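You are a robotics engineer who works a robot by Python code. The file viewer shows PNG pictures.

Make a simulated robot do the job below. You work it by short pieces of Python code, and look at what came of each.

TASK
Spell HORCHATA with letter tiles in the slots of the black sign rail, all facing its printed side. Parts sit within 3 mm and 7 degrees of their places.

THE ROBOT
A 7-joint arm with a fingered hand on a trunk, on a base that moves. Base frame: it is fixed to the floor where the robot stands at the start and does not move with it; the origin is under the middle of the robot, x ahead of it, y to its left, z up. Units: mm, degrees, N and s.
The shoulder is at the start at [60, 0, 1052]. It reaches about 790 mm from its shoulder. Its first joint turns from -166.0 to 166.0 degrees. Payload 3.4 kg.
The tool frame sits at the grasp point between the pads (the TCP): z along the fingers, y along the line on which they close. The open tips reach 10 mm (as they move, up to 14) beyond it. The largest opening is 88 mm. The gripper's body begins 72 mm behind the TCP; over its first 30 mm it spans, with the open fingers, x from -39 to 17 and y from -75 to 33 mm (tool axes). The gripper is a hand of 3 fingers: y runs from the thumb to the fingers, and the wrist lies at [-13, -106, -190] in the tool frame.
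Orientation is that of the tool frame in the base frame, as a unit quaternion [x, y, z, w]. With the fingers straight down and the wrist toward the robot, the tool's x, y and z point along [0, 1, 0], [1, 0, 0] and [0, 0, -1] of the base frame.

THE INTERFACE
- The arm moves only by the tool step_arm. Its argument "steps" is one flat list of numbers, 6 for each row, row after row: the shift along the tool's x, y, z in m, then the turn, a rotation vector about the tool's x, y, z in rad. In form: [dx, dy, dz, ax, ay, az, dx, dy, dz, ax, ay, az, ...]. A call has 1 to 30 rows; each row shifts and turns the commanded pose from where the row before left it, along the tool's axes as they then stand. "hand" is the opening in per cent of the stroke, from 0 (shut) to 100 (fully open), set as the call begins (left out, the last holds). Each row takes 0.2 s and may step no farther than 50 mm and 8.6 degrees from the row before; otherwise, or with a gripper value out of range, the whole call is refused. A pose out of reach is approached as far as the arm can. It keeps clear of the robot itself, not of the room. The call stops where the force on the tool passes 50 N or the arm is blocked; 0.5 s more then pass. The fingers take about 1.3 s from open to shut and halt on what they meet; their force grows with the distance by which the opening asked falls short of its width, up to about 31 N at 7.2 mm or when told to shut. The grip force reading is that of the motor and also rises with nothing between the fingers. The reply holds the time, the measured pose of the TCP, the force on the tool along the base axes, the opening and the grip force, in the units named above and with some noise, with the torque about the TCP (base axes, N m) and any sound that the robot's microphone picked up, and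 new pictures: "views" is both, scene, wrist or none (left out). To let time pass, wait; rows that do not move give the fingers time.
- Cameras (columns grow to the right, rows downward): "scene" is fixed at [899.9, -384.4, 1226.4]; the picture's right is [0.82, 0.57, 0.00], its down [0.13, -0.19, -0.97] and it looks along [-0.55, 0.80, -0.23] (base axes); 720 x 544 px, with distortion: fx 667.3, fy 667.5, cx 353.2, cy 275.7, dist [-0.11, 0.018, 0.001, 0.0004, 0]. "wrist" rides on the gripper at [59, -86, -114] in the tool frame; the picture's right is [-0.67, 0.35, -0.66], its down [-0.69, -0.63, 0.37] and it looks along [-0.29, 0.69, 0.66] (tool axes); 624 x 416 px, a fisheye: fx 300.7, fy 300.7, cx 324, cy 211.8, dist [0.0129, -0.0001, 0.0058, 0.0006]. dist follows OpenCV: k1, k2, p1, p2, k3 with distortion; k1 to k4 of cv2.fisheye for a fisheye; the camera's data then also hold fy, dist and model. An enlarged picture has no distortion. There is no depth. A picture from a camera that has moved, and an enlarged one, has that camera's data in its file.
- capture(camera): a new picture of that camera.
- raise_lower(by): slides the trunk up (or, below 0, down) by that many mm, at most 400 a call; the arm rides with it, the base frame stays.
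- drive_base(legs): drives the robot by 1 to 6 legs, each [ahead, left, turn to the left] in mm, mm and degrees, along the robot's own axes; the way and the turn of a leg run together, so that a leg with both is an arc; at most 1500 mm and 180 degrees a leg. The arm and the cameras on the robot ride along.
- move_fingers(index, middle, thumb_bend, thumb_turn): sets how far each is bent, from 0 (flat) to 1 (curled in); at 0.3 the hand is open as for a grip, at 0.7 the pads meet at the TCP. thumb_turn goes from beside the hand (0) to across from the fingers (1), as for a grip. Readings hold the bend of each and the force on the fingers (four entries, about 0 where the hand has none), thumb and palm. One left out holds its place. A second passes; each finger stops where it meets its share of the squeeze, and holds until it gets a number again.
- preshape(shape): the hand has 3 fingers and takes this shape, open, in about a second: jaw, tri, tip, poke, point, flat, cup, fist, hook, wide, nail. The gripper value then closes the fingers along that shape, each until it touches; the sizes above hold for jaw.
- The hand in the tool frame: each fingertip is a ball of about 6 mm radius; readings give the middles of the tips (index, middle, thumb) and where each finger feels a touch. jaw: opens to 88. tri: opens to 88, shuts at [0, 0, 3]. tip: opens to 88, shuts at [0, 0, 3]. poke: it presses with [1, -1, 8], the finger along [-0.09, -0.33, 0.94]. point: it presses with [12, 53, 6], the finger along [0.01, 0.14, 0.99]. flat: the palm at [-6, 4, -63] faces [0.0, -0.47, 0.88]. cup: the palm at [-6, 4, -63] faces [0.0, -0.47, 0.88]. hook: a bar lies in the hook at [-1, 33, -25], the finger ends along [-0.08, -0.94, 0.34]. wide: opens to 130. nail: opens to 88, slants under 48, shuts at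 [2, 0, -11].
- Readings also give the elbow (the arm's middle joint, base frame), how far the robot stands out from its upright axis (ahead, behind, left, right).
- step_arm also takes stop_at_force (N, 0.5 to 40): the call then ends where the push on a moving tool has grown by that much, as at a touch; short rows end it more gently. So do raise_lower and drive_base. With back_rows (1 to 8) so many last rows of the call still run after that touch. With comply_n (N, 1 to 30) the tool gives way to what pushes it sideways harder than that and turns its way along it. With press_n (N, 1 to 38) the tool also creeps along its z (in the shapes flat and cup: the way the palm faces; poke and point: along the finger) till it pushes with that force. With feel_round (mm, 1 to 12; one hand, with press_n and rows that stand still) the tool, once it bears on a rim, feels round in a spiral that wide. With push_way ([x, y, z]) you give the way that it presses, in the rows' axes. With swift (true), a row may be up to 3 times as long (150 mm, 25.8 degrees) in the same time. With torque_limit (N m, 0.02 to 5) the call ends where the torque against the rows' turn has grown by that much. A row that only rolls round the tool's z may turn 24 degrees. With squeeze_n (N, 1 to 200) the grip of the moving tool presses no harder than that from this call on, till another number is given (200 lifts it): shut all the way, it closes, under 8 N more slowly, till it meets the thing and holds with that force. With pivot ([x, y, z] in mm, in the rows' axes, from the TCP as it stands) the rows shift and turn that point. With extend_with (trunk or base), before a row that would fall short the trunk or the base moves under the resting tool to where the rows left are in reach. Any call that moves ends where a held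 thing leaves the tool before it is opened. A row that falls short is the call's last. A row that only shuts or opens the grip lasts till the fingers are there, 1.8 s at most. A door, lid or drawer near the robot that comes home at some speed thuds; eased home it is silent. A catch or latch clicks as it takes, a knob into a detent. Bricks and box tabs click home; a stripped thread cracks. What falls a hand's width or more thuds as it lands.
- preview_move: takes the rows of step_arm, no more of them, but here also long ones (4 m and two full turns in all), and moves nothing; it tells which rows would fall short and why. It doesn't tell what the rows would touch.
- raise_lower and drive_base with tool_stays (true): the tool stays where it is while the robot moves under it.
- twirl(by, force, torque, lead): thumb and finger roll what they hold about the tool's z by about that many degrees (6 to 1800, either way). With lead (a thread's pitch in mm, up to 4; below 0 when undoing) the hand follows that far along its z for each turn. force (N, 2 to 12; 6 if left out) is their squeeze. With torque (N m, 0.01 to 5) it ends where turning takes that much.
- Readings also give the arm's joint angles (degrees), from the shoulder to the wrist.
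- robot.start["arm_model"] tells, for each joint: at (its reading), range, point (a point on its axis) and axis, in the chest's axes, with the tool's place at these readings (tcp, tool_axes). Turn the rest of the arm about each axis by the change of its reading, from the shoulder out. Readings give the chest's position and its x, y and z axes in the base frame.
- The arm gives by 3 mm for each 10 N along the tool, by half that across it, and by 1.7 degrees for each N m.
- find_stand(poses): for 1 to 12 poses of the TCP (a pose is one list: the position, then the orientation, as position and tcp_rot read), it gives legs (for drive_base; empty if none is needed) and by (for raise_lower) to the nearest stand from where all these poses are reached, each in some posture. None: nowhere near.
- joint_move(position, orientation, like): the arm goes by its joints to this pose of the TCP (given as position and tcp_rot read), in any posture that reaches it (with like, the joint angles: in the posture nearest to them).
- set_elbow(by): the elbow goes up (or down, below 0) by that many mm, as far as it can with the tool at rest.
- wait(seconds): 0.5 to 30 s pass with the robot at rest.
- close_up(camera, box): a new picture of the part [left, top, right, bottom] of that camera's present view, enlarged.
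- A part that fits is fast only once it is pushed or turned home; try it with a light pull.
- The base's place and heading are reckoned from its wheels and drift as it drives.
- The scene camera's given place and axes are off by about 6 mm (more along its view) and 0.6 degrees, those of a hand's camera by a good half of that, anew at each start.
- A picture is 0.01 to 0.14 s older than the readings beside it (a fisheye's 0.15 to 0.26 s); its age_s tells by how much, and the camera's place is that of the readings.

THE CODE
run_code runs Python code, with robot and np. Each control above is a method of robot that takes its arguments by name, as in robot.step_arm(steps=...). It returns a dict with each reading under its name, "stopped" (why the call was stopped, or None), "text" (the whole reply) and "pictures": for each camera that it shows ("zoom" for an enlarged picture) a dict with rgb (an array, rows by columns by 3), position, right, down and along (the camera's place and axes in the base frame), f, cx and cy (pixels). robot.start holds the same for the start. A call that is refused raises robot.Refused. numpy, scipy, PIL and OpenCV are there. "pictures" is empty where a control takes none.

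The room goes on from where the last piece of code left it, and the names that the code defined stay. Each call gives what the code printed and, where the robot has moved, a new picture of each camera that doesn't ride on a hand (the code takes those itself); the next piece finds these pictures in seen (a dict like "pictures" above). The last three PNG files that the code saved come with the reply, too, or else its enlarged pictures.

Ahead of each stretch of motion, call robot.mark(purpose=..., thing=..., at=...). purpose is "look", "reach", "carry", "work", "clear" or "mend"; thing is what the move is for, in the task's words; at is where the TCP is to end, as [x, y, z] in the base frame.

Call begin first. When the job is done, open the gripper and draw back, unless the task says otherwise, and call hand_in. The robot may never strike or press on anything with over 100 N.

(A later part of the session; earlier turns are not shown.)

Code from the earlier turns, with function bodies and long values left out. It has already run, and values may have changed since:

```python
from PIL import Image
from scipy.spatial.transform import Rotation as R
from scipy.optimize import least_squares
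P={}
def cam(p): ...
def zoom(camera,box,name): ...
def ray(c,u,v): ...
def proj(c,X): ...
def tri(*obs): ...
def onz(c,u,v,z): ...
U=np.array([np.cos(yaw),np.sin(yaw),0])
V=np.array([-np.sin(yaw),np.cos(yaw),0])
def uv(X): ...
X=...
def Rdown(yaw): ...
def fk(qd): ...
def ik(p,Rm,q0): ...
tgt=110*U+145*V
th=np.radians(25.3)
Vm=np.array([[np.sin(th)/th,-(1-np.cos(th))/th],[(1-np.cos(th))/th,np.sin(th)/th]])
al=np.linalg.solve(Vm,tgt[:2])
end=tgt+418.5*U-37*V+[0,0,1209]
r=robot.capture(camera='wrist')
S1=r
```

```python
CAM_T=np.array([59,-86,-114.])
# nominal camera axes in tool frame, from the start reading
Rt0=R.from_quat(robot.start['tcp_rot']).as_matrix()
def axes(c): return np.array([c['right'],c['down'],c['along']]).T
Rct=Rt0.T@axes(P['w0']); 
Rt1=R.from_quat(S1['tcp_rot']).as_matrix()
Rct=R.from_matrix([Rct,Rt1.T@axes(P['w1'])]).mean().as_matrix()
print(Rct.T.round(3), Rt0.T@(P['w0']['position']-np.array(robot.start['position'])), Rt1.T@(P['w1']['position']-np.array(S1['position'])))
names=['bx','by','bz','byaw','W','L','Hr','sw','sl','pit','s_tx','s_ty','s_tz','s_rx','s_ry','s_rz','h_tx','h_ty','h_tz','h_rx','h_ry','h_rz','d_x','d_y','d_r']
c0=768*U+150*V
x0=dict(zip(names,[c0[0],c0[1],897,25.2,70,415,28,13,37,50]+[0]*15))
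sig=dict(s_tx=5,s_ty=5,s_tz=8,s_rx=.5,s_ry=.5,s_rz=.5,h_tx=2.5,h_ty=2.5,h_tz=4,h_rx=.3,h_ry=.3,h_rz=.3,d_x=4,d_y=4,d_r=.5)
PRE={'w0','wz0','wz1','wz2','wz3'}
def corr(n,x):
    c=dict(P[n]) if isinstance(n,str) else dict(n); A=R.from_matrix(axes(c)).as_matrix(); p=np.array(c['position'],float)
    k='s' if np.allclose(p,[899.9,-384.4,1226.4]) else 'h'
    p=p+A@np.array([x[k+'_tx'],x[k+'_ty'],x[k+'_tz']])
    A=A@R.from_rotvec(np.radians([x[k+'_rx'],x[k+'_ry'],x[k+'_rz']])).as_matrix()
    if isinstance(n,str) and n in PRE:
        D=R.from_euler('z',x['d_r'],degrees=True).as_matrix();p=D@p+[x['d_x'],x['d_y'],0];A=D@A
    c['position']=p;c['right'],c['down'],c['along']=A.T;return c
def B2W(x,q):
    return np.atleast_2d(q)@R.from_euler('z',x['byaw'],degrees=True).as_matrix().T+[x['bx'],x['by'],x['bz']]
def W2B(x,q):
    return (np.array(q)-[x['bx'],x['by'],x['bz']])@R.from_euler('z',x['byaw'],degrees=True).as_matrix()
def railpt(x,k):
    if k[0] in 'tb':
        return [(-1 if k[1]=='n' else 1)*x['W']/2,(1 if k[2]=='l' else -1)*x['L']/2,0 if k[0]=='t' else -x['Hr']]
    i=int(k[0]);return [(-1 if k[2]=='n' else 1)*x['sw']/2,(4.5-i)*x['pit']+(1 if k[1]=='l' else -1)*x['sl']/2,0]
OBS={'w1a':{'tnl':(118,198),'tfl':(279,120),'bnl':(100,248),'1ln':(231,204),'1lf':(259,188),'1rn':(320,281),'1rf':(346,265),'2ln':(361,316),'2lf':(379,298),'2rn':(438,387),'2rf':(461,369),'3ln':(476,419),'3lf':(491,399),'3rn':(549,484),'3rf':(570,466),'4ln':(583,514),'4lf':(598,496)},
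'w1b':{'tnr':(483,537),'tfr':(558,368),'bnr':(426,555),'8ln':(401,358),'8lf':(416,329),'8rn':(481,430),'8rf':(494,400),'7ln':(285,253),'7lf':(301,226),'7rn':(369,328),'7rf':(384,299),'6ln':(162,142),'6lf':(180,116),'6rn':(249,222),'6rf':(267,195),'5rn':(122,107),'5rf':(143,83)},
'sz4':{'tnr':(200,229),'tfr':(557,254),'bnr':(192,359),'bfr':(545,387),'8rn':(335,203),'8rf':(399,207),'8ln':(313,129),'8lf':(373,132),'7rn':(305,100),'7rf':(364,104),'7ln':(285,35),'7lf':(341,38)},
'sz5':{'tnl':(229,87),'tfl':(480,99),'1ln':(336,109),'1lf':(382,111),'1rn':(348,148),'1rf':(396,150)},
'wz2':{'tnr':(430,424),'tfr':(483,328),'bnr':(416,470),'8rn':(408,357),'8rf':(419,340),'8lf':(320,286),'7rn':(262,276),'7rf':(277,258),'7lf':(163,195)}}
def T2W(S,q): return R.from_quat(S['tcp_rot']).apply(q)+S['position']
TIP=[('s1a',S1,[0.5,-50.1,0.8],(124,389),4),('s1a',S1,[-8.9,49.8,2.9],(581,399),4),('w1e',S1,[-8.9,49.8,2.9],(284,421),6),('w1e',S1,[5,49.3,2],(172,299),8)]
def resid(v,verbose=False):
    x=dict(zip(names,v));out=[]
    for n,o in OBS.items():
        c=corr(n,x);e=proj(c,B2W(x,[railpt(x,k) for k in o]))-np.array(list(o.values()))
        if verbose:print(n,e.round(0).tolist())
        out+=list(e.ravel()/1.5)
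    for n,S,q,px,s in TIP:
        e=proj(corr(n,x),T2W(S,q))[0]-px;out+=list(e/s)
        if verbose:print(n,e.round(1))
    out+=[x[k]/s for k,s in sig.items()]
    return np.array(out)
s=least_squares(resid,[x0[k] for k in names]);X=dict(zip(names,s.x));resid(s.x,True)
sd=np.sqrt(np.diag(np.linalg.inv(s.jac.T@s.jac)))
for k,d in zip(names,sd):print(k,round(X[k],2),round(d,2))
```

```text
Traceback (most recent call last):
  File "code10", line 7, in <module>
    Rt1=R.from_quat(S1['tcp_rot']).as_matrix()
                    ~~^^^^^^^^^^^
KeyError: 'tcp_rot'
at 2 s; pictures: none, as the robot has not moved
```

```python
print(S1.keys())
S1={'position':[430.8,320.9,1207.8],'tcp_rot':[0.535,0.845,0.0,0.002]}
Rt1=R.from_quat(S1['tcp_rot']).as_matrix()
Rct=R.from_matrix([Rct,Rt1.T@axes(P['w1'])]).mean().as_matrix()
print(Rct.T.round(3), Rt0.T@(P['w0']['position']-np.array(robot.start['position'])), Rt1.T@(P['w1']['position']-np.array(S1['position'])))
names=['bx','by','bz','byaw','W','L','Hr','sw','sl','pit','s_tx','s_ty','s_tz','s_rx','s_ry','s_rz','h_tx','h_ty','h_tz','h_rx','h_ry','h_rz','d_x','d_y','d_r']
c0=768*U+150*V
x0=dict(zip(names,[c0[0],c0[1],897,25.2,70,415,28,13,37,50]+[0]*15))
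sig=dict(s_tx=5,s_ty=5,s_tz=8,s_rx=.5,s_ry=.5,s_rz=.5,h_tx=2.5,h_ty=2.5,h_tz=4,h_rx=.3,h_ry=.3,h_rz=.3,d_x=4,d_y=4,d_r=.5)
PRE={'w0','wz0','wz1','wz2','wz3'}
def corr(n,x):
    c=dict(P[n]) if isinstance(n,str) else dict(n); A=R.from_matrix(axes(c)).as_matrix(); p=np.array(c['position'],float)
    k='s' if np.allclose(p,[899.9,-384.4,1226.4]) else 'h'
    p=p+A@np.array([x[k+'_tx'],x[k+'_ty'],x[k+'_tz']])
    A=A@R.from_rotvec(np.radians([x[k+'_rx'],x[k+'_ry'],x[k+'_rz']])).as_matrix()
    if isinstance(n,str) and n in PRE:
        D=R.from_euler('z',x['d_r'],degrees=True).as_matrix();p=D@p+[x['d_x'],x['d_y'],0];A=D@A
    c['position']=p;c['right'],c['down'],c['along']=A.T;return c
def B2W(x,q):
    return np.atleast_2d(q)@R.from_euler('z',x['byaw'],degrees=True).as_matrix().T+[x['bx'],x['by'],x['bz']]
def W2B(x,q):
    return (np.array(q)-[x['bx'],x['by'],x['bz']])@R.from_euler('z',x['byaw'],degrees=True).as_matrix()
def railpt(x,k):
    if k[0] in 'tb':
        return [(-1 if k[1]=='n' else 1)*x['W']/2,(1 if k[2]=='l' else -1)*x['L']/2,0 if k[0]=='t' else -x['Hr']]
    i=int(k[0]);return [(-1 if k[2]=='n' else 1)*x['sw']/2,(4.5-i)*x['pit']+(1 if k[1]=='l' else -1)*x['sl']/2,0]
OBS={'w1a':{'tnl':(118,198),'tfl':(279,120),'bnl':(100,248),'1ln':(231,204),'1lf':(259,188),'1rn':(320,281),'1rf':(346,265),'2ln':(361,316),'2lf':(379,298),'2rn':(438,387),'2rf':(461,369),'3ln':(476,419),'3lf':(491,399),'3rn':(549,484),'3rf':(570,466),'4ln':(583,514),'4lf':(598,496)},
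'w1b':{'tnr':(483,537),'tfr':(558,368),'bnr':(426,555),'8ln':(401,358),'8lf':(416,329),'8rn':(481,430),'8rf':(494,400),'7ln':(285,253),'7lf':(301,226),'7rn':(369,328),'7rf':(384,299),'6ln':(162,142),'6lf':(180,116),'6rn':(249,222),'6rf':(267,195),'5rn':(122,107),'5rf':(143,83)},
'sz4':{'tnr':(200,229),'tfr':(557,254),'bnr':(192,359),'bfr':(545,387),'8rn':(335,203),'8rf':(399,207),'8ln':(313,129),'8lf':(373,132),'7rn':(305,100),'7rf':(364,104),'7ln':(285,35),'7lf':(341,38)},
'sz5':{'tnl':(229,87),'tfl':(480,99),'1ln':(336,109),'1lf':(382,111),'1rn':(348,148),'1rf':(396,150)},
'wz2':{'tnr':(430,424),'tfr':(483,328),'bnr':(416,470),'8rn':(408,357),'8rf':(419,340),'8lf':(320,286),'7rn':(262,276),'7rf':(277,258),'7lf':(163,195)}}
def T2W(S,q): return R.from_quat(S['tcp_rot']).apply(q)+S['position']
TIP=[('s1a',S1,[0.5,-50.1,0.8],(124,389),4),('s1a',S1,[-8.9,49.8,2.9],(581,399),4),('w1e',S1,[-8.9,49.8,2.9],(284,421),6),('w1e',S1,[5,49.3,2],(172,299),8)]
def resid(v,verbose=False):
    x=dict(zip(names,v));out=[]
    for n,o in OBS.items():
        c=corr(n,x);e=proj(c,B2W(x,[railpt(x,k) for k in o]))-np.array(list(o.values()))
        if verbose:print(n,e.round(0).astype(int).tolist())
        out+=list(e.ravel()/1.5)
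    for n,S,q,px,s in TIP:
        e=proj(corr(n,x),T2W(S,q))[0]-px;out+=list(e/s)
        if verbose:print(n,e.round(1))
    out+=[x[k]/s for k,s in sig.items()]
    return np.array(out)
s=least_squares(resid,[x0[k] for k in names]);X=dict(zip(names,s.x));resid(s.x,True)
sd=np.sqrt(np.diag(np.linalg.inv(s.jac.T@s.jac)))
for k,d in zip(names,sd):print(k,round(X[k],2),round(d,2))
```

```text
dict_keys(['stopped', 'text', 'taken', 'pictures'])
[[-0.671  0.348 -0.655]
 [-0.685 -0.63   0.367]
 [-0.285  0.694  0.661]] [  60.0785265   -85.98500249 -113.        ] [  59.10376804  -84.33729693 -114.78107401]
w1a [[0, -1], [1, -1], [2, 1], [2, -2], [1, 0], [0, 0], [0, 1], [-5, -3], [1, -1], [0, 0], [0, 1], [-4, -2], [2, 1], [0, 2], [-1, 2], [-3, 1], [2, 0]]
w1b [[1, -1], [1, -2], [0, -1], [0, 1], [1, 1], [-1, -1], [0, 0], [-1, 1], [1, 0], [-2, 0], [-1, 1], [-1, 1], [1, 0], [0, 0], [0, -1], [1, 2], [1, -1]]
sz4 [[1, 0], [1, 1], [0, 0], [0, 0], [0, -1], [-2, -1], [1, 0], [-1, 1], [0, 0], [-1, -1], [1, 0], [0, 0]]
sz5 [[0, 0], [0, -1], [1, 0], [0, 0], [0, 0], [-1, 0]]
wz2 [[0, 1], [1, -1], [-1, 0], [0, 0], [-1, 0], [0, -2], [1, 0], [-1, 1], [1, 0]]
s1a [-4.  -0.9]
s1a [3.3 0.6]
w1e [-2.4 -3.6]
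w1e [4.  3.8]
bx 624.54 1.73
by 448.69 1.27
bz 901.0 2.14
byaw 25.92 0.19
W 68.91 0.5
L 418.18 2.64
Hr 28.89 0.31
sw 12.17 0.16
sl 35.1 0.27
pit 49.89 0.32
s_tx 0.03 2.91
s_ty 0.61 1.58
s_tz -5.54 5.58
s_rx 0.03 0.09
s_ry -0.86 0.19
s_rz -0.12 0.15
h_tx 0.35 0.7
h_ty -2.15 0.73
h_tz -1.06 1.98
h_rx 0.17 0.18
h_ry 0.25 0.16
h_rz 0.23 0.14
d_x -1.73 1.84
d_y -0.37 2.94
d_r -0.08 0.22
at 2 s; pictures: none, as the robot has not moved
```

```python
def triB(*obs):
    Xw,e=tri(*[(corr(n,X),u,v) for n,u,v in obs]);return W2B(X,Xw).round(1),e
for a,b,c_ in [((492,234),(601,47),(355,208)),((506,208),(655,49),(371,197)),((570,262),(650,109),(490,255)),((558,287),(594,108),(477,268))]:
    print(triB(('w1d',*a),('sz3',*b),('wz1',*c_)))
def onB(n,u,v,z): return W2B(X,onz(corr(n,X),u,v,X['bz']+z))
print('H2 holder',triB(('w1d',394,261),('sz3',569,251),('wz1',325,316)))
print('board',triB(('wz2',542,405),('sz4',626,475),('w1b',566,421)))
print('tile bottom edge at holder', onB('sz3',586,333,-21).round(1),onB('sz3',644,336,-21).round(1))
TL={'T':('w1c',[(90,240),(127,221),(223,289),(187,310)]),'R':('w1c',[(309,125),(336,111),(413,172),(388,190)]),'A1':('w1c',[(321,402),(351,381),(433,440),(407,462)]),'N':('w1c',[(495,274),(515,255),(582,309),(562,329)]),
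'O':('w1d',[(319,96),(337,72),(409,131),(394,155)]),'H2':('w1d',[(492,234),(506,208),(570,262),(558,287)]),'H1':('w1d',[(177,297),(201,266),(285,327),(265,361)]),
'C':('sz3',[(257,25),(310,28),(295,86),(238,84)]),'H2s':('sz3',[(601,47),(655,49),(650,109),(594,108)])}
for k,(n,pts) in TL.items():
    q=np.array([onB(n,*p,27) for p in pts]);print(k,q.mean(0).round(1),'thick',round((q[1,0]+q[2,0]-q[0,0]-q[3,0])/2,1),'wide',round((q[0,1]+q[1,1]-q[2,1]-q[3,1])/2,1))
for n,(u,v) in dict(C=(238,303),H1=(263,223),E=(284,155),A1=(302,98),T=(317,49),H2=(458,320),O=(463,236),A2=(467,167),N=(471,109),R=(475,57)).items():
    print(n,onB('sz1',u,v,27).round(1))
```

```text
(array([-129.5, -142.1,   30.7]), [1.1, 0.9, 1.8])
(array([-118.8, -142.5,   29.8]), [0.6, 0.8, 0.5])
(array([-119.4, -175.8,   29.9]), [0.7, 1.0, 0.4])
(array([-129.8, -175.5,   30.4]), [0.8, 0.8, 1.4])
H2 holder (array([-136.2, -136.1,  -22.3]), [1.7, 1.3, 1.0])
board (array([  43.8, -238.5,  -31. ]), [0.7, 0.6, 0.3])
tile bottom edge at holder [-130.1 -176.2  -21. ] [-118.  -175.6  -21. ]
T [-198.8  161.7   27. ] thick 11.3 wide 32.8
R [-123.8  161.1   27. ] thick 11.6 wide 33.4
A1 [-198.8   81.1   27. ] thick 10.9 wide 33.1
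N [-124.1   80.5   27. ] thick 11.9 wide 32.7
O [-123.3  -80.1   27. ] thick 10.5 wide 33.7
H2 [-123.6 -160.9   27. ] thick 10.7 wide 33.5
H1 [-199.  -80.   27.] thick 10.9 wide 33.4
C [-199.4 -151.7   27. ] thick 12.0 wide 33.4
H2s [-124.1 -152.    27. ] thick 11.6 wide 33.6
C [-199.7 -149.6   27. ]
H1 [-199.8  -69.4   27. ]
E [-199.9   12.4   27. ]
A1 [-199.9   93.4   27. ]
T [-200.1  174.7   27. ]
H2 [-124.3 -152.5   27. ]
O [-124.5  -71.2   27. ]
A2 [-124.7    9.1   27. ]
N [-124.7   88.9   27. ]
R [-124.4  172.8   27. ]
at 2 s; pictures: none, as the robot has not moved
```

```python
LOG=[]
def Rgoal(): return Rdown(np.radians(X['byaw']))
CMD={'p':np.array(S1['position'],float),'R':R.from_quat(S1['tcp_rot'])}
from scipy.interpolate import make_interp_spline
def smooth(pts,rad=25):
    # polyline with rounded corners, densely sampled
    pts=[np.array(p,float) for p in pts];out=[pts[0]]
    for i in range(1,len(pts)-1):
        a,b,c=pts[i-1],pts[i],pts[i+1]
        ri=rad[i-1] if hasattr(rad,'__len__') else rad
        la,lc=np.linalg.norm(a-b),np.linalg.norm(c-b)
        p0=b+(a-b)/la*min(ri,la*(0.5 if i>1 else 0.95));p2=b+(c-b)/lc*min(ri,lc*(0.5 if i<len(pts)-2 else 0.95))
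        for t in np.linspace(0,1,20):out.append((1-t)**2*p0+2*t*(1-t)*b+t*t*p2)
    out.append(pts[-1]);return np.array(out)
def plan(wp,Rg=None,vmax=42,acc=14,rad=25):
    path=smooth([CMD['p']]+list(wp),rad);s=np.r_[0,np.cumsum(np.linalg.norm(np.diff(path,axis=0),axis=1))];L=s[-1]
    n=1
    while True:
        v=np.minimum(vmax,np.minimum(acc*(np.arange(n)+0.7),acc*0.8*(np.arange(n)[::-1]+0.6)))
        if v.sum()>=L:break
        n+=1
    ss=np.cumsum(v)/v.sum()*L
    ps=np.c_[[np.interp(ss,s,path[:,k]) for k in range(3)]].T
    Rg=CMD['R'] if Rg is None else Rg
    rv=(CMD['R'].inv()*Rg).as_rotvec()
    Rs=[CMD['R']*R.from_rotvec(rv*(t/L if L>0 else 1)) for t in ss]
    return ps,Rs
def rows(ps,Rs):
    p,Rr=CMD['p'],CMD['R'];out=[]
    for q,Rq in zip(ps,Rs):
        out+=list(Rr.inv().apply(q-p)/1000)+list((Rr.inv()*Rq).as_rotvec());p,Rr=q,Rq
    return [float(x) for x in out]
def report(r):
    pb=W2B(X,r['position']);cb=W2B(X,CMD['p'])
    e=np.degrees((Rgoal().inv()*R.from_quat(r['tcp_rot'])).as_rotvec())
    F=R.from_euler('z',-X['byaw'],degrees=True).apply(r['wrist_force'])
    print('t',r['t'],'stop',r['stopped'],'| meas B',pb.round(1),'cmd B',cb.round(1),'rot err',e.round(2),'| F',F.round(1),'w',r['width'],'grip',r['grip_force'])
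    print('   tips',r['fingertips'],'ff',r['finger forces'],'q',r['joint angles'],'chest z',r['chest position'][2])
    extra=[l for l in r['text'].split('\n') if l.split(':')[0] not in ('t','position','tcp_rot','wrist_force','torque','width','grip_force','shape','bend','finger forces','fingertips','joint angles','elbow','trunk travel left (down, up)','robot x, y, heading','stands out','chest position','chest axes')]
    if extra:print('   ',extra)
def run(ps,Rs,**kw):
    global LAST
    r=robot.step_arm(steps=rows(ps,Rs),**kw)
    CMD['p'],CMD['R']=np.array(ps[-1]),Rs[-1]
    LAST=r;LOG.append((dict(CMD),{k:v for k,v in r.items() if k!='pictures'}));report(r);return r
def Bw(q): return B2W(X,q)[0]
def mark(purpose,thing,q): robot.mark(purpose=purpose,thing=thing,at=[float(v) for v in Bw(q).round(1)])
print(W2B(X,CMD['p']))
mark('reach','letter tile H',[-199.5,-80,19])
ps,Rs=plan([Bw([-199.5,-80,110]),Bw([-199.5,-80,52])],Rgoal(),rad=50)
r=run(ps,Rs,hand=40,views='wrist');S2=r
P['w2']=r['pictures']['wrist'];Image.fromarray(P['w2']['rgb']).resize((1248,832),Image.LANCZOS).save('w2.png')
def box_at(camera,Xw,half,c=None):
    c=corr(c,X);u,v=proj(c,Xw)[0];W,H=(720,544) if camera=='scene' else (624,416)
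    hx=half*(4/3 if camera=='scene' else 1)
    u=np.clip(u,hx,W-hx);v=np.clip(v,half,H-half)
    return [int(round(u-hx)),int(round(v-half)),int(round(u+hx)),int(round(v+half))]
zoom('wrist',box_at('wrist',Bw([-199.5,-80,22]),75,'w2'),'w2a')
zoom('scene',box_at('scene',Bw([-199.5,-80,40]),50,'s0'),'s2a')
```

```text
[-230.10744018  -30.25199337  306.79755229]
t 4.5 stop None | meas B [-201.1  -79.4   52.4] cmd B [-199.5  -80.    52. ] rot err [-0.06 -0.1   0.09] | F [0.3 0.6 0.3] w 34.6 grip 0.0
   tips [[5.2, 23.2, 3.0], [-9.7, 23.6, 3.5], [0.4, -24.5, 1.7]] ff [0.0, 0.0, 0.0, 0.1, 0.0, 0.0] q [1.7, 0.4, -17.9, 128.6, 38.1, 19.8, -52.8] chest z 1051.7
    ["joints allow a turn about the tool's z of: [0.0, -190.0]"]
w2a (624, 624, 3) {'position': array([ 377.1,  305.6, 1067.4]), 'right': array([ 0.605 , -0.4516,  0.6557]), 'down': array([-0.2686, -0.891 , -0.3658]), 'along': array([ 0.7495,  0.0452, -0.6604]), 'f': 1090.3, 'cx': 498.4, 'cy': 10.6, 'age_s': 0.222}
s2a (546, 720, 3) {'position': array([ 899.9, -384.4, 1226.4]), 'right': array([0.824 , 0.5666, 0.    ]), 'down': array([ 0.1319, -0.1918, -0.9725]), 'along': array([-0.5511,  0.8013, -0.2328]), 'f': 3591.5, 'cx': 152.3, 'cy': -123.0, 'age_s': 0.024}
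at 4 s; pictures: scene, w2.png, w2a.png, s2a.png
```

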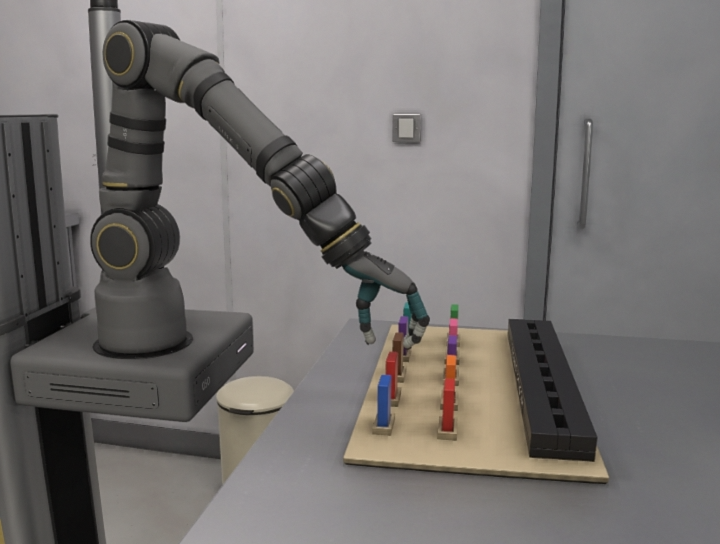

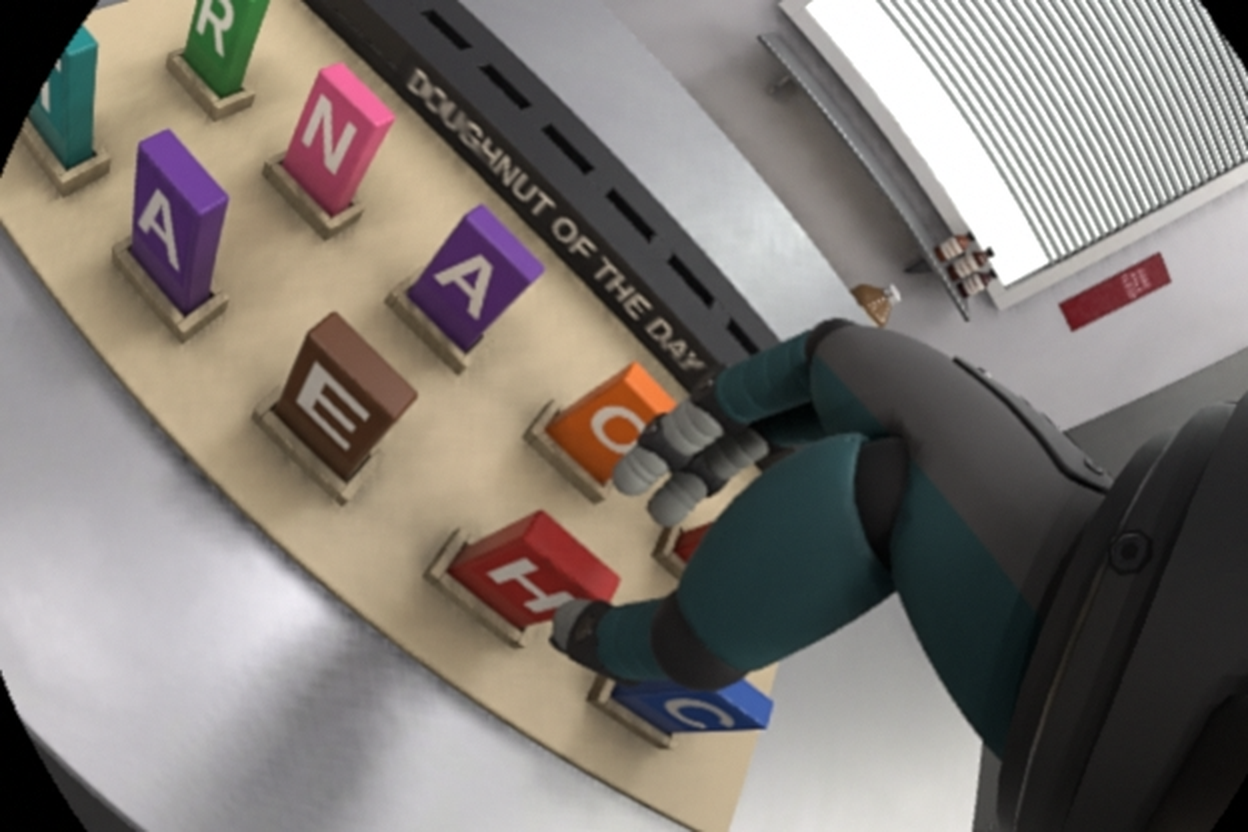

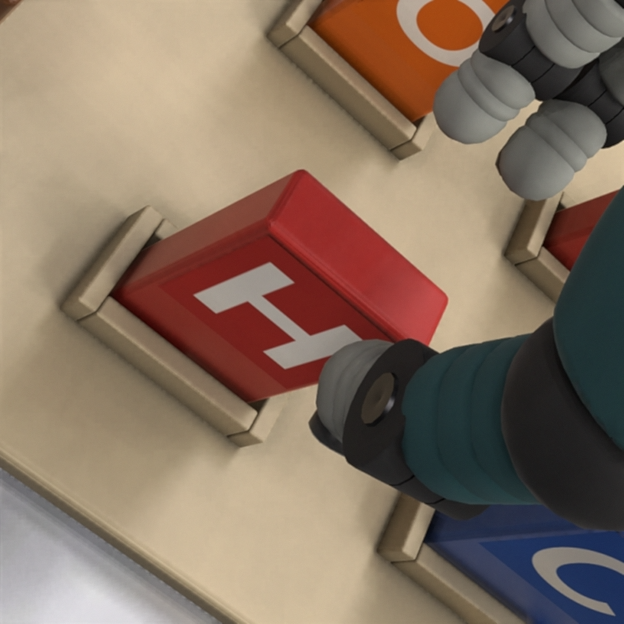

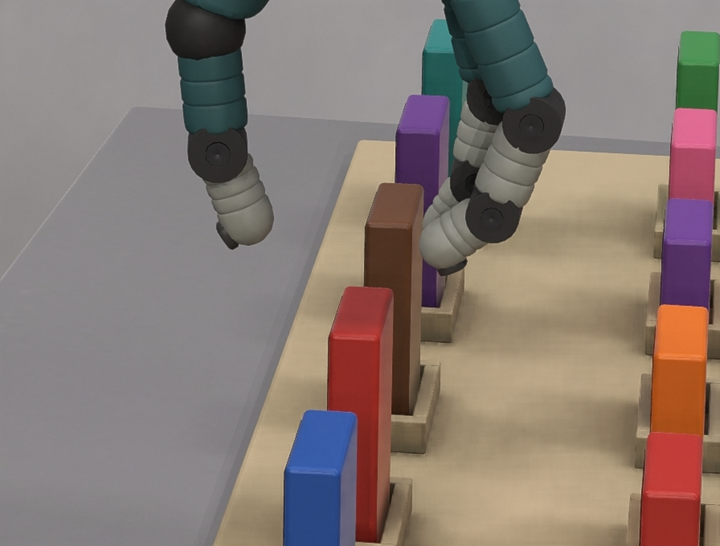

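```python
zoom('wrist',[190,0,310,120],'w2b')
zoom('wrist',[280,75,400,195],'w2c')
zoom('wrist',[115,85,285,255],'w2d')
print(W2B(X,T2W(S2,[0,0,0])), R.from_quat(S2['tcp_rot']).inv().apply(P['w2']['position']-np.array(S2['position'])))
c=corr('s2a',X);print(proj(c,T2W(S2,S2['fingertips'])))
c=corr('w2a',X);print(proj(c,T2W(S2,S2['fingertips'])))
print([onB('w2a',*p,29.5).round(1) for p in [(268,221),(301,168),(451,299)]])
print([onB('s2a',*p,29.5).round(1) for p in [(346,287),(394,289),(380,338),(328,336)]])
```

```text
w2b (624, 624, 3) {'position': array([ 377.1,  305.6, 1067.4]), 'right': array([ 0.605 , -0.4516,  0.6557]), 'down': array([-0.2686, -0.891 , -0.3658]), 'along': array([ 0.7495,  0.0452, -0.6604]), 'f': 1041.5, 'cx': 637.8, 'cy': 951.9, 'age_s': 0.222}
w2c (624, 624, 3) {'position': array([ 377.1,  305.6, 1067.4]), 'right': array([ 0.605 , -0.4516,  0.6557]), 'down': array([-0.2686, -0.891 , -0.3658]), 'along': array([ 0.7495,  0.0452, -0.6604]), 'f': 1409.4, 'cx': 228.1, 'cy': 702.5, 'age_s': 0.222}
w2d (624, 624, 3) {'position': array([ 377.1,  305.6, 1067.4]), 'right': array([ 0.605 , -0.4516,  0.6557]), 'down': array([-0.2686, -0.891 , -0.3658]), 'along': array([ 0.7495,  0.0452, -0.6604]), 'f': 823.5, 'cx': 732.0, 'cy': 463.0, 'age_s': 0.222}
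[-201.06365549  -79.38923557   52.39755229] [  58.52660513  -83.99826131 -114.18869729]
[[453.30344673 231.71799581]
 [449.48223733 254.69231727]
 [249.06703047 222.48731128]]
[[468.84603972 104.80099389]
 [531.66737665 165.84832705]
 [362.81597464 392.07138244]]
[array([-203.8,  -63.4,   29.5]), array([-193.3,  -63.3,   29.5]), array([-193. ,  -96.7,   29.5])]
[array([-204.4,  -61.2,   29.5]), array([-192.9,  -60.8,   29.5]), array([-192.8,  -94.1,   29.5]), array([-204.8,  -94.8,   29.5])]
at 4 s; pictures: w2b.png, w2c.png, w2d.png
```

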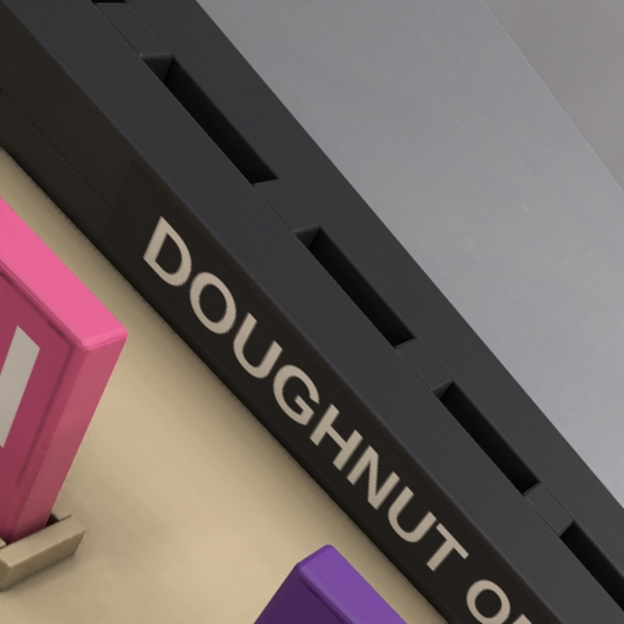

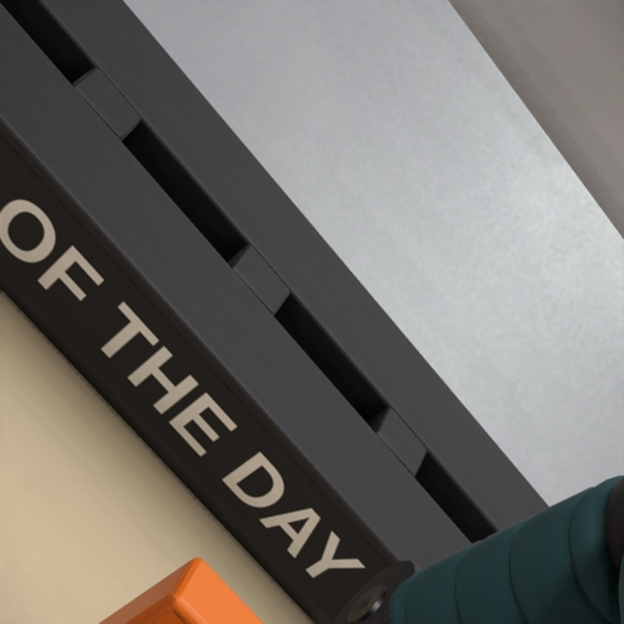

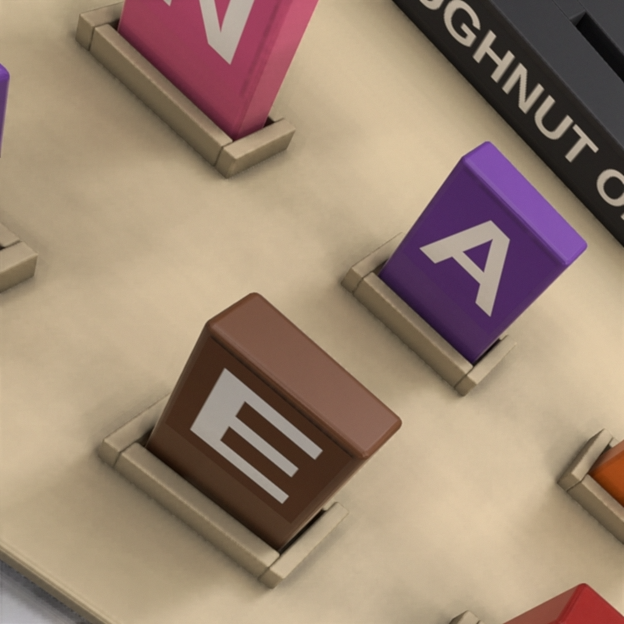

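```python
from scipy.ndimage import map_coordinates,gaussian_filter
from PIL import ImageDraw
def rays(c,px):
    d=np.c_[(px[:,0]-c['cx'])/c['f'],(px[:,1]-c['cy'])/c['f'],np.ones(len(px))]@axes(c).T
    return d/np.linalg.norm(d,axis=1)[:,None]
def camB(c,x):
    c=dict(c);Rz=R.from_euler('z',-x['byaw'],degrees=True)
    c['position']=W2B(x,c['position'])
    for k in('right','down','along'):c[k]=Rz.apply(c[k])
    return c
def rail_edges(x):
    W,L,H,sw,sl,p=x['W']/2,x['L']/2,x['Hr'],x['sw']/2,x['sl']/2,x['pit'];E={}
    E['far']=([W,-L,0],[W,L,0]);E['nb']=([-W,-L,-H],[-W,L,-H]);E['nt']=([-W,-L,0],[-W,L,0])
    E['lt']=([-W,L,0],[W,L,0]);E['rt']=([-W,-L,0],[W,-L,0]);E['rb']=([-W,-L,-H],[W,-L,-H])
    for i in range(1,9):
        b=(4.5-i)*p
        E[f'{i}n']=([-sw,b-sl,0],[-sw,b+sl,0]);E[f'{i}f']=([sw,b-sl,0],[sw,b+sl,0])
        E[f'{i}r']=([-sw,b-sl,0],[sw,b-sl,0]);E[f'{i}l']=([-sw,b+sl,0],[sw,b+sl,0])
    return {k:(np.array(a,float),np.array(b,float)) for k,(a,b) in E.items()}
RR=1.0
def tile_edges(top,Rt,x,rr=None):
    # top: centre of the top face (board frame); Rt: rotation; inner box of a rounded box
    rr=x.get('rr',RR)
    h=np.array([x['tt']/2-rr,x['tw']/2-rr]);z=[-x['th']+rr,-rr];E={}
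    f=lambda q:Rt.apply(q)+top
    for i,sa in enumerate((-1,1)):
        for j,sb in enumerate((-1,1)):
            E['v'+'nf'[i]+'rl'[j]]=(f([sa*h[0],sb*h[1],z[0]]),f([sa*h[0],sb*h[1],z[1]]),Rt.apply([sa,0,0]),Rt.apply([0,sb,0]))
        for j,sz in enumerate((-1,1)):
            E['h'+'nf'[i]+'bt'[j]]=(f([sa*h[0],-h[1],z[j]]),f([sa*h[0],h[1],z[j]]),Rt.apply([sa,0,0]),Rt.apply([0,0,sz]))
            E['d'+'rl'[i]+'bt'[j]]=(f([-h[0],sa*h[1],z[j]]),f([h[0],sa*h[1],z[j]]),Rt.apply([0,sa,0]),Rt.apply([0,0,sz]))
    return E
def prof(img,p,n,Rr):
    t=np.arange(-Rr,Rr+.01,0.5);tg=np.array([-n[1],n[0]])
    q=p[None,None]+t[None,:,None]*n+np.array([-1.5,0,1.5])[:,None,None]*tg
    return t,np.stack([map_coordinates(img[...,k],[q[...,1],q[...,0]],order=1,mode='nearest').mean(0) for k in range(img.shape[2])],1)
def peak(t,g):
    i=int(np.argmax(g))
    if i<2 or i>len(g)-3:return None
    lo_=i;hi_=i
    while lo_>0 and g[lo_-1]>0.5*g[i]:lo_-=1
    while hi_<len(g)-1 and g[hi_+1]>0.5*g[i]:hi_+=1
    w=g[lo_:hi_+1]-0.5*g[i]
    return float((t[lo_:hi_+1]*w).sum()/w.sum()),g[i]
def inside(img,p,m=4): return m<p[0]<img.shape[1]-m and m<p[1]<img.shape[0]-m
def find_rail(n,c,x,Rr=6,skip=()):
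    img=gaussian_filter(P[n]['rgb'].astype(float),(0.7,0.7,0));out={}
    o=c['position']
    for k,(A,B) in rail_edges(x).items():
        if k in skip or k[0] in skip:continue
        if k=='rb' and o[1]>-x['L']/2:continue
        N=120 if k in('far','nb','nt') else 12 if k in('lt','rt','rb') else 8 if k[1] in 'nf' else 4
        pts=[]
        for s_ in np.linspace(0.2,0.8,N) if N<12 else np.linspace(0.04,0.96,N):
            Q=A+s_*(B-A)
            if (Q-o)@c['along']<20:continue
            p,p2=proj(c,[Q,Q+0.1*(B-A)/np.linalg.norm(B-A)])
            if not inside(img,p,Rr):continue
            tg=(p2-p)/np.linalg.norm(p2-p);nn=np.array([-tg[1],tg[0]])
            t,pr=prof(img,p,nn,Rr);sat=pr.max(1)-pr.min(1);lum=pr.mean(1)
            if lum.min()>75:continue
            if k in('far','nb','lt','rt','rb'):
                if lum.max()<90 or sat[np.argmin(lum)]>15:continue
                if (sat/(pr.max(1)+1)).max()>0.42:continue
            else:
                if sat.max()>14 or lum.max()>85:continue
            pk=peak(t,np.abs(np.gradient(lum,t)))
            if pk and pk[1]>2.5:pts.append(p+pk[0]*nn)
        if pts:out[k]=np.array(pts)
    return out
def chroma(v): 
    v=np.asarray(v,float);return v/(v.sum(-1,keepdims=True)+12)
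def find_tile(n,c,top,Rt,x,Rr=7,zmin=-1e9):
    img=gaussian_filter(P[n]['rgb'].astype(float),(0.7,0.7,0));out={};o=c['position'];rr=x.get('rr',RR)
    for k,(A,B,n1,n2) in tile_edges(top,Rt,x).items():
        v=o-(A+B)/2
        if (v@n1)*(v@n2)>0:continue
        pts=[];d=(B-A)/np.linalg.norm(B-A)
        m=np.cross(v,d);m/=np.linalg.norm(m);sg=np.sign(m@(n1+n2));m*=sg
        for s_ in np.linspace(0.08,0.92,16 if k[0]=='v' else 12 if k[0]=='h' else 5):
            Q=A+s_*(B-A)+rr*m
            if Q[2]<zmin:continue
            p,p2,p3=proj(c,[Q,Q+0.1*d,Q+0.1*m])
            if not inside(img,p,Rr):continue
            tg=(p2-p)/np.linalg.norm(p2-p);nn=np.array([-tg[1],tg[0]]);nn*=np.sign(nn@(p3-p))
            t,pr=prof(img,p,nn,Rr);a,b=pr[:3].mean(0),pr[-3:].mean(0)
            if (a.max()-a.min())/(a.max()+1)<0.36 or a.max()<35:continue
            if np.linalg.norm(chroma(a)-chroma(b))<0.08:continue
            pk=peak(t,np.linalg.norm(np.gradient(pr,t,axis=0),axis=1))
            if pk and pk[1]>4:pts.append(p+pk[0]*nn)
        if pts:out[k]=np.array(pts)
    return out
def eres(c,A,B,px,out=None,rr=0):
    d=(B-A)/np.linalg.norm(B-A);r_=rays(c,px);m=np.cross(r_,d);m/=np.linalg.norm(m,axis=1)[:,None]
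    o=c['position']
    if out is not None:m*=np.sign(m@out)[:,None]
    e=m@(o-A)-rr
    w=(A-o)-((A-o)@d)*d;rd=r_-np.outer(r_@d,d);dist=np.linalg.norm(w)/np.linalg.norm(rd,axis=1)
    return e*c['f']/dist/(r_@c['along'])**1.5   # about px
def rail_res(c,x,F):
    E=rail_edges(x);return np.concatenate([eres(c,*E[k],px) for k,px in F.items()]) if F else np.zeros(0)
def tile_res(c,top,Rt,x,F):
    E=tile_edges(top,Rt,x);return np.concatenate([eres(c,E[k][0],E[k][1],px,E[k][2]+E[k][3],x.get('rr',RR)) for k,px in F.items()]) if F else np.zeros(0)
GRP={'wz1':0,'wz2':0,'w1a':1,'w1b':1,'w1c':1,'w1d':1,'w1e':1,'w2a':2,'w2b':2,'w2c':2,'w2d':2}
def vcam(n,x):
    c=corr(n,x)
    if n in GRP and f'v{GRP[n]}_0' in x:
        dv=np.array([x[f'v{GRP[n]}_{i}'] for i in range(6)]);A=R.from_rotvec(np.radians(dv[3:])).as_matrix()@axes(c)
        c['position']=c['position']+dv[:3];c['right'],c['down'],c['along']=A.T
    return camB(c,x)
TN={'T':(-199,161),'A1':(-199,80.5),'E':(-199,0),'H1':(-199,-80),'C':(-199,-160),'R':(-124,161),'N':(-124,80.5),'A2':(-124,0),'O':(-124,-80),'H2':(-124,-160)}
Y=dict(X);Y.update(tt=11.6,tw=34,th=58.5)
for k,(a,b) in TN.items():Y[k+'_a']=a;Y[k+'_b']=b;Y[k+'_y']=0
for g in range(3):
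    for i in range(6):Y[f'v{g}_{i}']=0;sig[f'v{g}_{i}']=0.5 if i<3 else 0.08
def tpose(k,x): return np.array([x[k+'_a'],x[k+'_b'],x['th']-x['Hr']]),R.from_euler('z',x[k+'_y'],degrees=True)
RV=['w1a','w1b','w2b','w2c','wz2','sz4','sz5']
TV={'wz1':['O','H2','C'],'wz2':['H2'],'w1c':['T','R','A1','N','E'],'w1d':['O','H2','H1'],'w2a':['H1'],'w2d':['E','A2','N'],'sz3':['C','H2'],'s2a':['C','H1','E','O','A2','N','R']}
TIP.append(('w2a',S2,S2['fingertips'][0],(472,105),5));TIP.append(('w2a',S2,S2['fingertips'][1],(535,161),5));TIP.append(('s2a',S2,S2['fingertips'][2],(247,219),4))
def wres(e,k=8): # correlated points: weigh a view's points down
    return e/0.7/np.sqrt(max(1,len(e)/25))
def bundle(Y,Rr):
    FR={n:find_rail(n,vcam(n,Y),Y,Rr) for n in RV}
    FT={(n,k):find_tile(n,vcam(n,Y),*tpose(k,Y),Y,Rr+2,zmin=-12) for n,ks in TV.items() for k in ks}
    keys=[k for k in Y if k!='pit']
    def f(v):
        x=dict(Y);x.update(zip(keys,v));x['pit']=50.;C={n:vcam(n,x) for n in set(RV)|set(TV)};out=[]
        rob=lambda e:np.sign(e)*np.sqrt(np.log1p((e/1.0)**2))
        for n,F in FR.items():out.append(wres(rob(rail_res(C[n],x,F))))
        for (n,k),F in FT.items():out.append(wres(rob(tile_res(C[n],*tpose(k,x),x,F))))
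        for n,S,q,px,s in TIP:out.append((proj(corr(n,x),T2W(S,q))[0]-px)/s)
        out.append([x[k]/s for k,s in sig.items()])
        out.append([x[k+'_y']/2 for k in TN]+[(x[k+'_a']-TN[k][0])/3 for k in TN]+[(x[k+'_b']-TN[k][1])/3 for k in TN])
        return np.concatenate(out)
    s=least_squares(f,[Y[k] for k in keys],max_nfev=15);Z=dict(Y);Z.update(zip(keys,s.x));Z['pit']=50.
    return Z,FR,FT,dict(zip(keys,np.sqrt(np.diag(np.linalg.inv(s.jac.T@s.jac)))))
import time;t0=time.time()
Y,FR,FT,SD=bundle(Y,8);Y,FR,FT,SD=bundle(Y,5);print(time.time()-t0)
print({k:(round(float(v),2),round(float(SD.get(k,0)),2)) for k,v in Y.items()})
for n,F in FR.items():e=rail_res(vcam(n,Y),Y,F);print(n,len(e),np.median(abs(e)).round(2))
for (n,k),F in FT.items():e=tile_res(vcam(n,Y),*tpose(k,Y),Y,F);print(n,k,len(e),np.median(abs(e)).round(2),end='; ')
```

```text
95.24784016609192
{'bx': (625.91, 0.73), 'by': (449.69, 0.69), 'bz': (900.18, 0.47), 'byaw': (25.87, 0.19), 'W': (69.37, 0.09), 'L': (419.59, 0.37), 'Hr': (29.35, 0.07), 'sw': (12.98, 0.09), 'sl': (35.49, 0.14), 'pit': (50.0, 0.0), 's_tx': (-2.02, 2.72), 's_ty': (0.24, 0.57), 's_tz': (-8.97, 0.98), 's_rx': (-0.05, 0.02), 's_ry': (-0.71, 0.18), 's_rz': (-0.3, 0.05), 'h_tx': (0.42, 0.42), 'h_ty': (-1.93, 0.51), 'h_tz': (-0.73, 0.66), 'h_rx': (0.25, 0.13), 'h_ry': (0.2, 0.09), 'h_rz': (0.28, 0.13), 'd_x': (0.24, 1.36), 'd_y': (-3.24, 1.21), 'd_r': (0.1, 0.11), 'tt': (11.72, 0.04), 'tw': (33.56, 0.04), 'th': (59.65, 0.13), 'T_a': (-199.85, 0.18), 'T_b': (160.4, 0.2), 'T_y': (-0.49, 0.32), 'A1_a': (-199.86, 0.18), 'A1_b': (80.26, 0.19), 'A1_y': (-0.22, 0.53), 'E_a': (-199.81, 0.18), 'E_b': (0.22, 0.19), 'E_y': (-0.72, 0.23), 'H1_a': (-199.88, 0.18), 'H1_b': (-79.94, 0.18), 'H1_y': (-0.14, 0.17), 'C_a': (-199.81, 0.19), 'C_b':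 (-159.87, 0.22), 'C_y': (-0.58, 0.15), 'R_a': (-124.97, 0.13), 'R_b': (160.17, 0.17), 'R_y': (-1.22, 0.27), 'N_a': (-124.9, 0.12), 'N_b': (80.18, 0.14), 'N_y': (-1.14, 0.25), 'A2_a': (-124.97, 0.13), 'A2_b': (0.14, 0.14), 'A2_y': (-1.06, 0.22), 'O_a': (-124.85, 0.13), 'O_b': (-79.89, 0.13), 'O_y': (-0.53, 0.18), 'H2_a': (-124.97, 0.13), 'H2_b': (-159.97, 0.15), 'H2_y': (-0.65, 0.16), 'v0_0': (0.0, 0.5), 'v0_1': (-0.05, 0.5), 'v0_2': (-0.23, 0.41), 'v0_3': (-0.02, 0.06), 'v0_4': (0.01, 0.05), 'v0_5': (0.01, 0.08), 'v1_0': (0.72, 0.38), 'v1_1': (-0.04, 0.39), 'v1_2': (-0.2, 0.35), 'v1_3': (-0.0, 0.05), 'v1_4': (-0.07, 0.05), 'v1_5': (-0.03, 0.06), 'v2_0': (-0.54, 0.36), 'v2_1': (0.27, 0.38), 'v2_2': (0.65, 0.33), 'v2_3': (0.05, 0.05), 'v2_4': (0.03, 0.05), 'v2_5': (0.02, 0.06)}
w1a 245 0.19
w1b 258 0.51
w2b 242 0.32
w2c 190 0.2
wz2 189 0.19
sz4 119 0.24
sz5 297 0.3
wz1 O 39 0.08; wz1 H2 41 0.11; wz1 C 32 0.12; wz2 H2 41 0.14; w1c T 34 0.15; w1c R 41 0.13; w1c A1 38 0.21; w1c N 41 0.34; w1c E 13 0.1; w1d O 41 0.25; w1d H2 41 0.49; w1d H1 41 0.34; w2a H1 32 0.11; w2d E 24 0.11; w2d A2 41 0.11; w2d N 10 0.19; sz3 C 30 0.35; sz3 H2 41 0.44; s2a C 22 0.28; s2a H1 26 0.29; s2a E 14 0.24; s2a O 38 0.29; s2a A2 41 0.37; s2a N 33 0.29; s2a R 28 0.36;
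at 4 s; pictures: none, as the robot has not moved
```

```python
X.update(Y)
for k in TN: X[k+'_y']=0
def tcp_from_cam(cB):
    # hand pose (board frame) from a wrist camera pose in the board frame
    A=axes(cB)@R.from_rotvec(np.radians([X['h_rx'],X['h_ry'],X['h_rz']])).as_matrix().T
    p=cB['position']-A@np.array([X['h_tx'],X['h_ty'],X['h_tz']])
    Rt=A@Rct.T
    return p-Rt@CAM_T,R.from_matrix(Rt)
R0B=Rdown(0)
p,Rt=tcp_from_cam(vcam('w2a',X))
print('by camera',p.round(2),np.degrees((R0B.inv()*Rt).as_rotvec()).round(2),'read',W2B(X,S2['position']).round(2),'cmd',W2B(X,CMD['p']).round(2))
est=0.6*p+0.4*W2B(X,S2['position'])
OFF=W2B(X,CMD['p'])-est;print('OFF',OFF.round(2))
def Cw(q): return Bw(np.array(q,float)+OFF)
GZ=17.0
mark('reach','letter tile H',[-199.5,-80,GZ])
ps,Rs=plan([Cw([-199.5,-80,GZ+14]),Cw([-199.5,-80,GZ])],Rgoal(),rad=10)
r=run(ps,Rs)
r=run([CMD['p']],[CMD['R']],hand=0,squeeze_n=14,views='wrist');S3=r
P['w3']=r['pictures']['wrist']
zoom('wrist',box_at('wrist',Bw([-199.5,-80,8]),70,'w3'),'w3a')
zoom('scene',box_at('scene',Bw([-199.5,-80,15]),46,'s0'),'s3a')
```

```text
by camera [-201.13  -79.73   53.93] [-0.02 -0.03  0.05] read [-202.67  -79.85   53.22] cmd [-201.11  -80.46   52.82]
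OFF [ 0.64 -0.68 -0.82]
t 5.8 stop None | meas B [-196.5  -79.6   18. ] cmd B [-198.9  -80.7   16.2] rot err [-0.06 -0.1   0.04] | F [-0.  -0.8 -0.1] w 34.6 grip 0.0
   tips [[5.2, 23.2, 3.0], [-9.7, 23.6, 3.5], [0.4, -24.5, 1.7]] ff [0.0, 0.0, 0.0, 0.1, 0.0, 0.0] q [4.4, 6.5, -15.4, 129.5, 57.5, 16.0, -71.9] chest z 1051.7
    ["joints allow a turn about the tool's z of: [0.0, -190.0]"]
t 7.7 stop None | meas B [-196.2  -79.8   18.4] cmd B [-198.9  -80.7   16.2] rot err [-0.06 -0.1   0.04] | F [ 1.3 -0.3  1.9] w 4.9 grip 14.4
   tips [[7.7, 5.8, 3.7], [-9.0, 7.2, 3.0], [-0.2, -13.1, 3.8]] ff [11.2, 3.6, 0.0, 0.1, 13.9, 0.0] q [4.4, 6.5, -15.4, 129.5, 57.6, 16.0, -71.9] chest z 1051.7
    ['mean force: [0.2, 0.31, 0.47]', 'touch: [[7.0, 1.9, 5.4], [-9.7, 3.5, 3.3], [0.2, -9.2, 2.1]]', "joints allow a turn about the tool's z of: [0.0, -190.0]"]
w3a (624, 624, 3) {'position': array([ 381.8,  307. , 1032.4]), 'right': array([ 0.6053, -0.4512,  0.6558]), 'down': array([-0.2676, -0.8912, -0.3663]), 'along': array([ 0.7498,  0.0463, -0.6602]), 'f': 1203.0, 'cx': 439.7, 'cy': 7.4, 'age_s': 0.217}
s3a (546, 720, 3) {'position': array([ 899.9, -384.4, 1226.4]), 'right': array([0.824 , 0.5666, 0.    ]), 'down': array([ 0.1319, -0.1918, -0.9725]), 'along': array([-0.5511,  0.8013, -0.2328]), 'f': 3912.7, 'cx': 130.7, 'cy': -264.7, 'age_s': 0.02}
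at 8 s; pictures: scene, w3a.png, s3a.png
```

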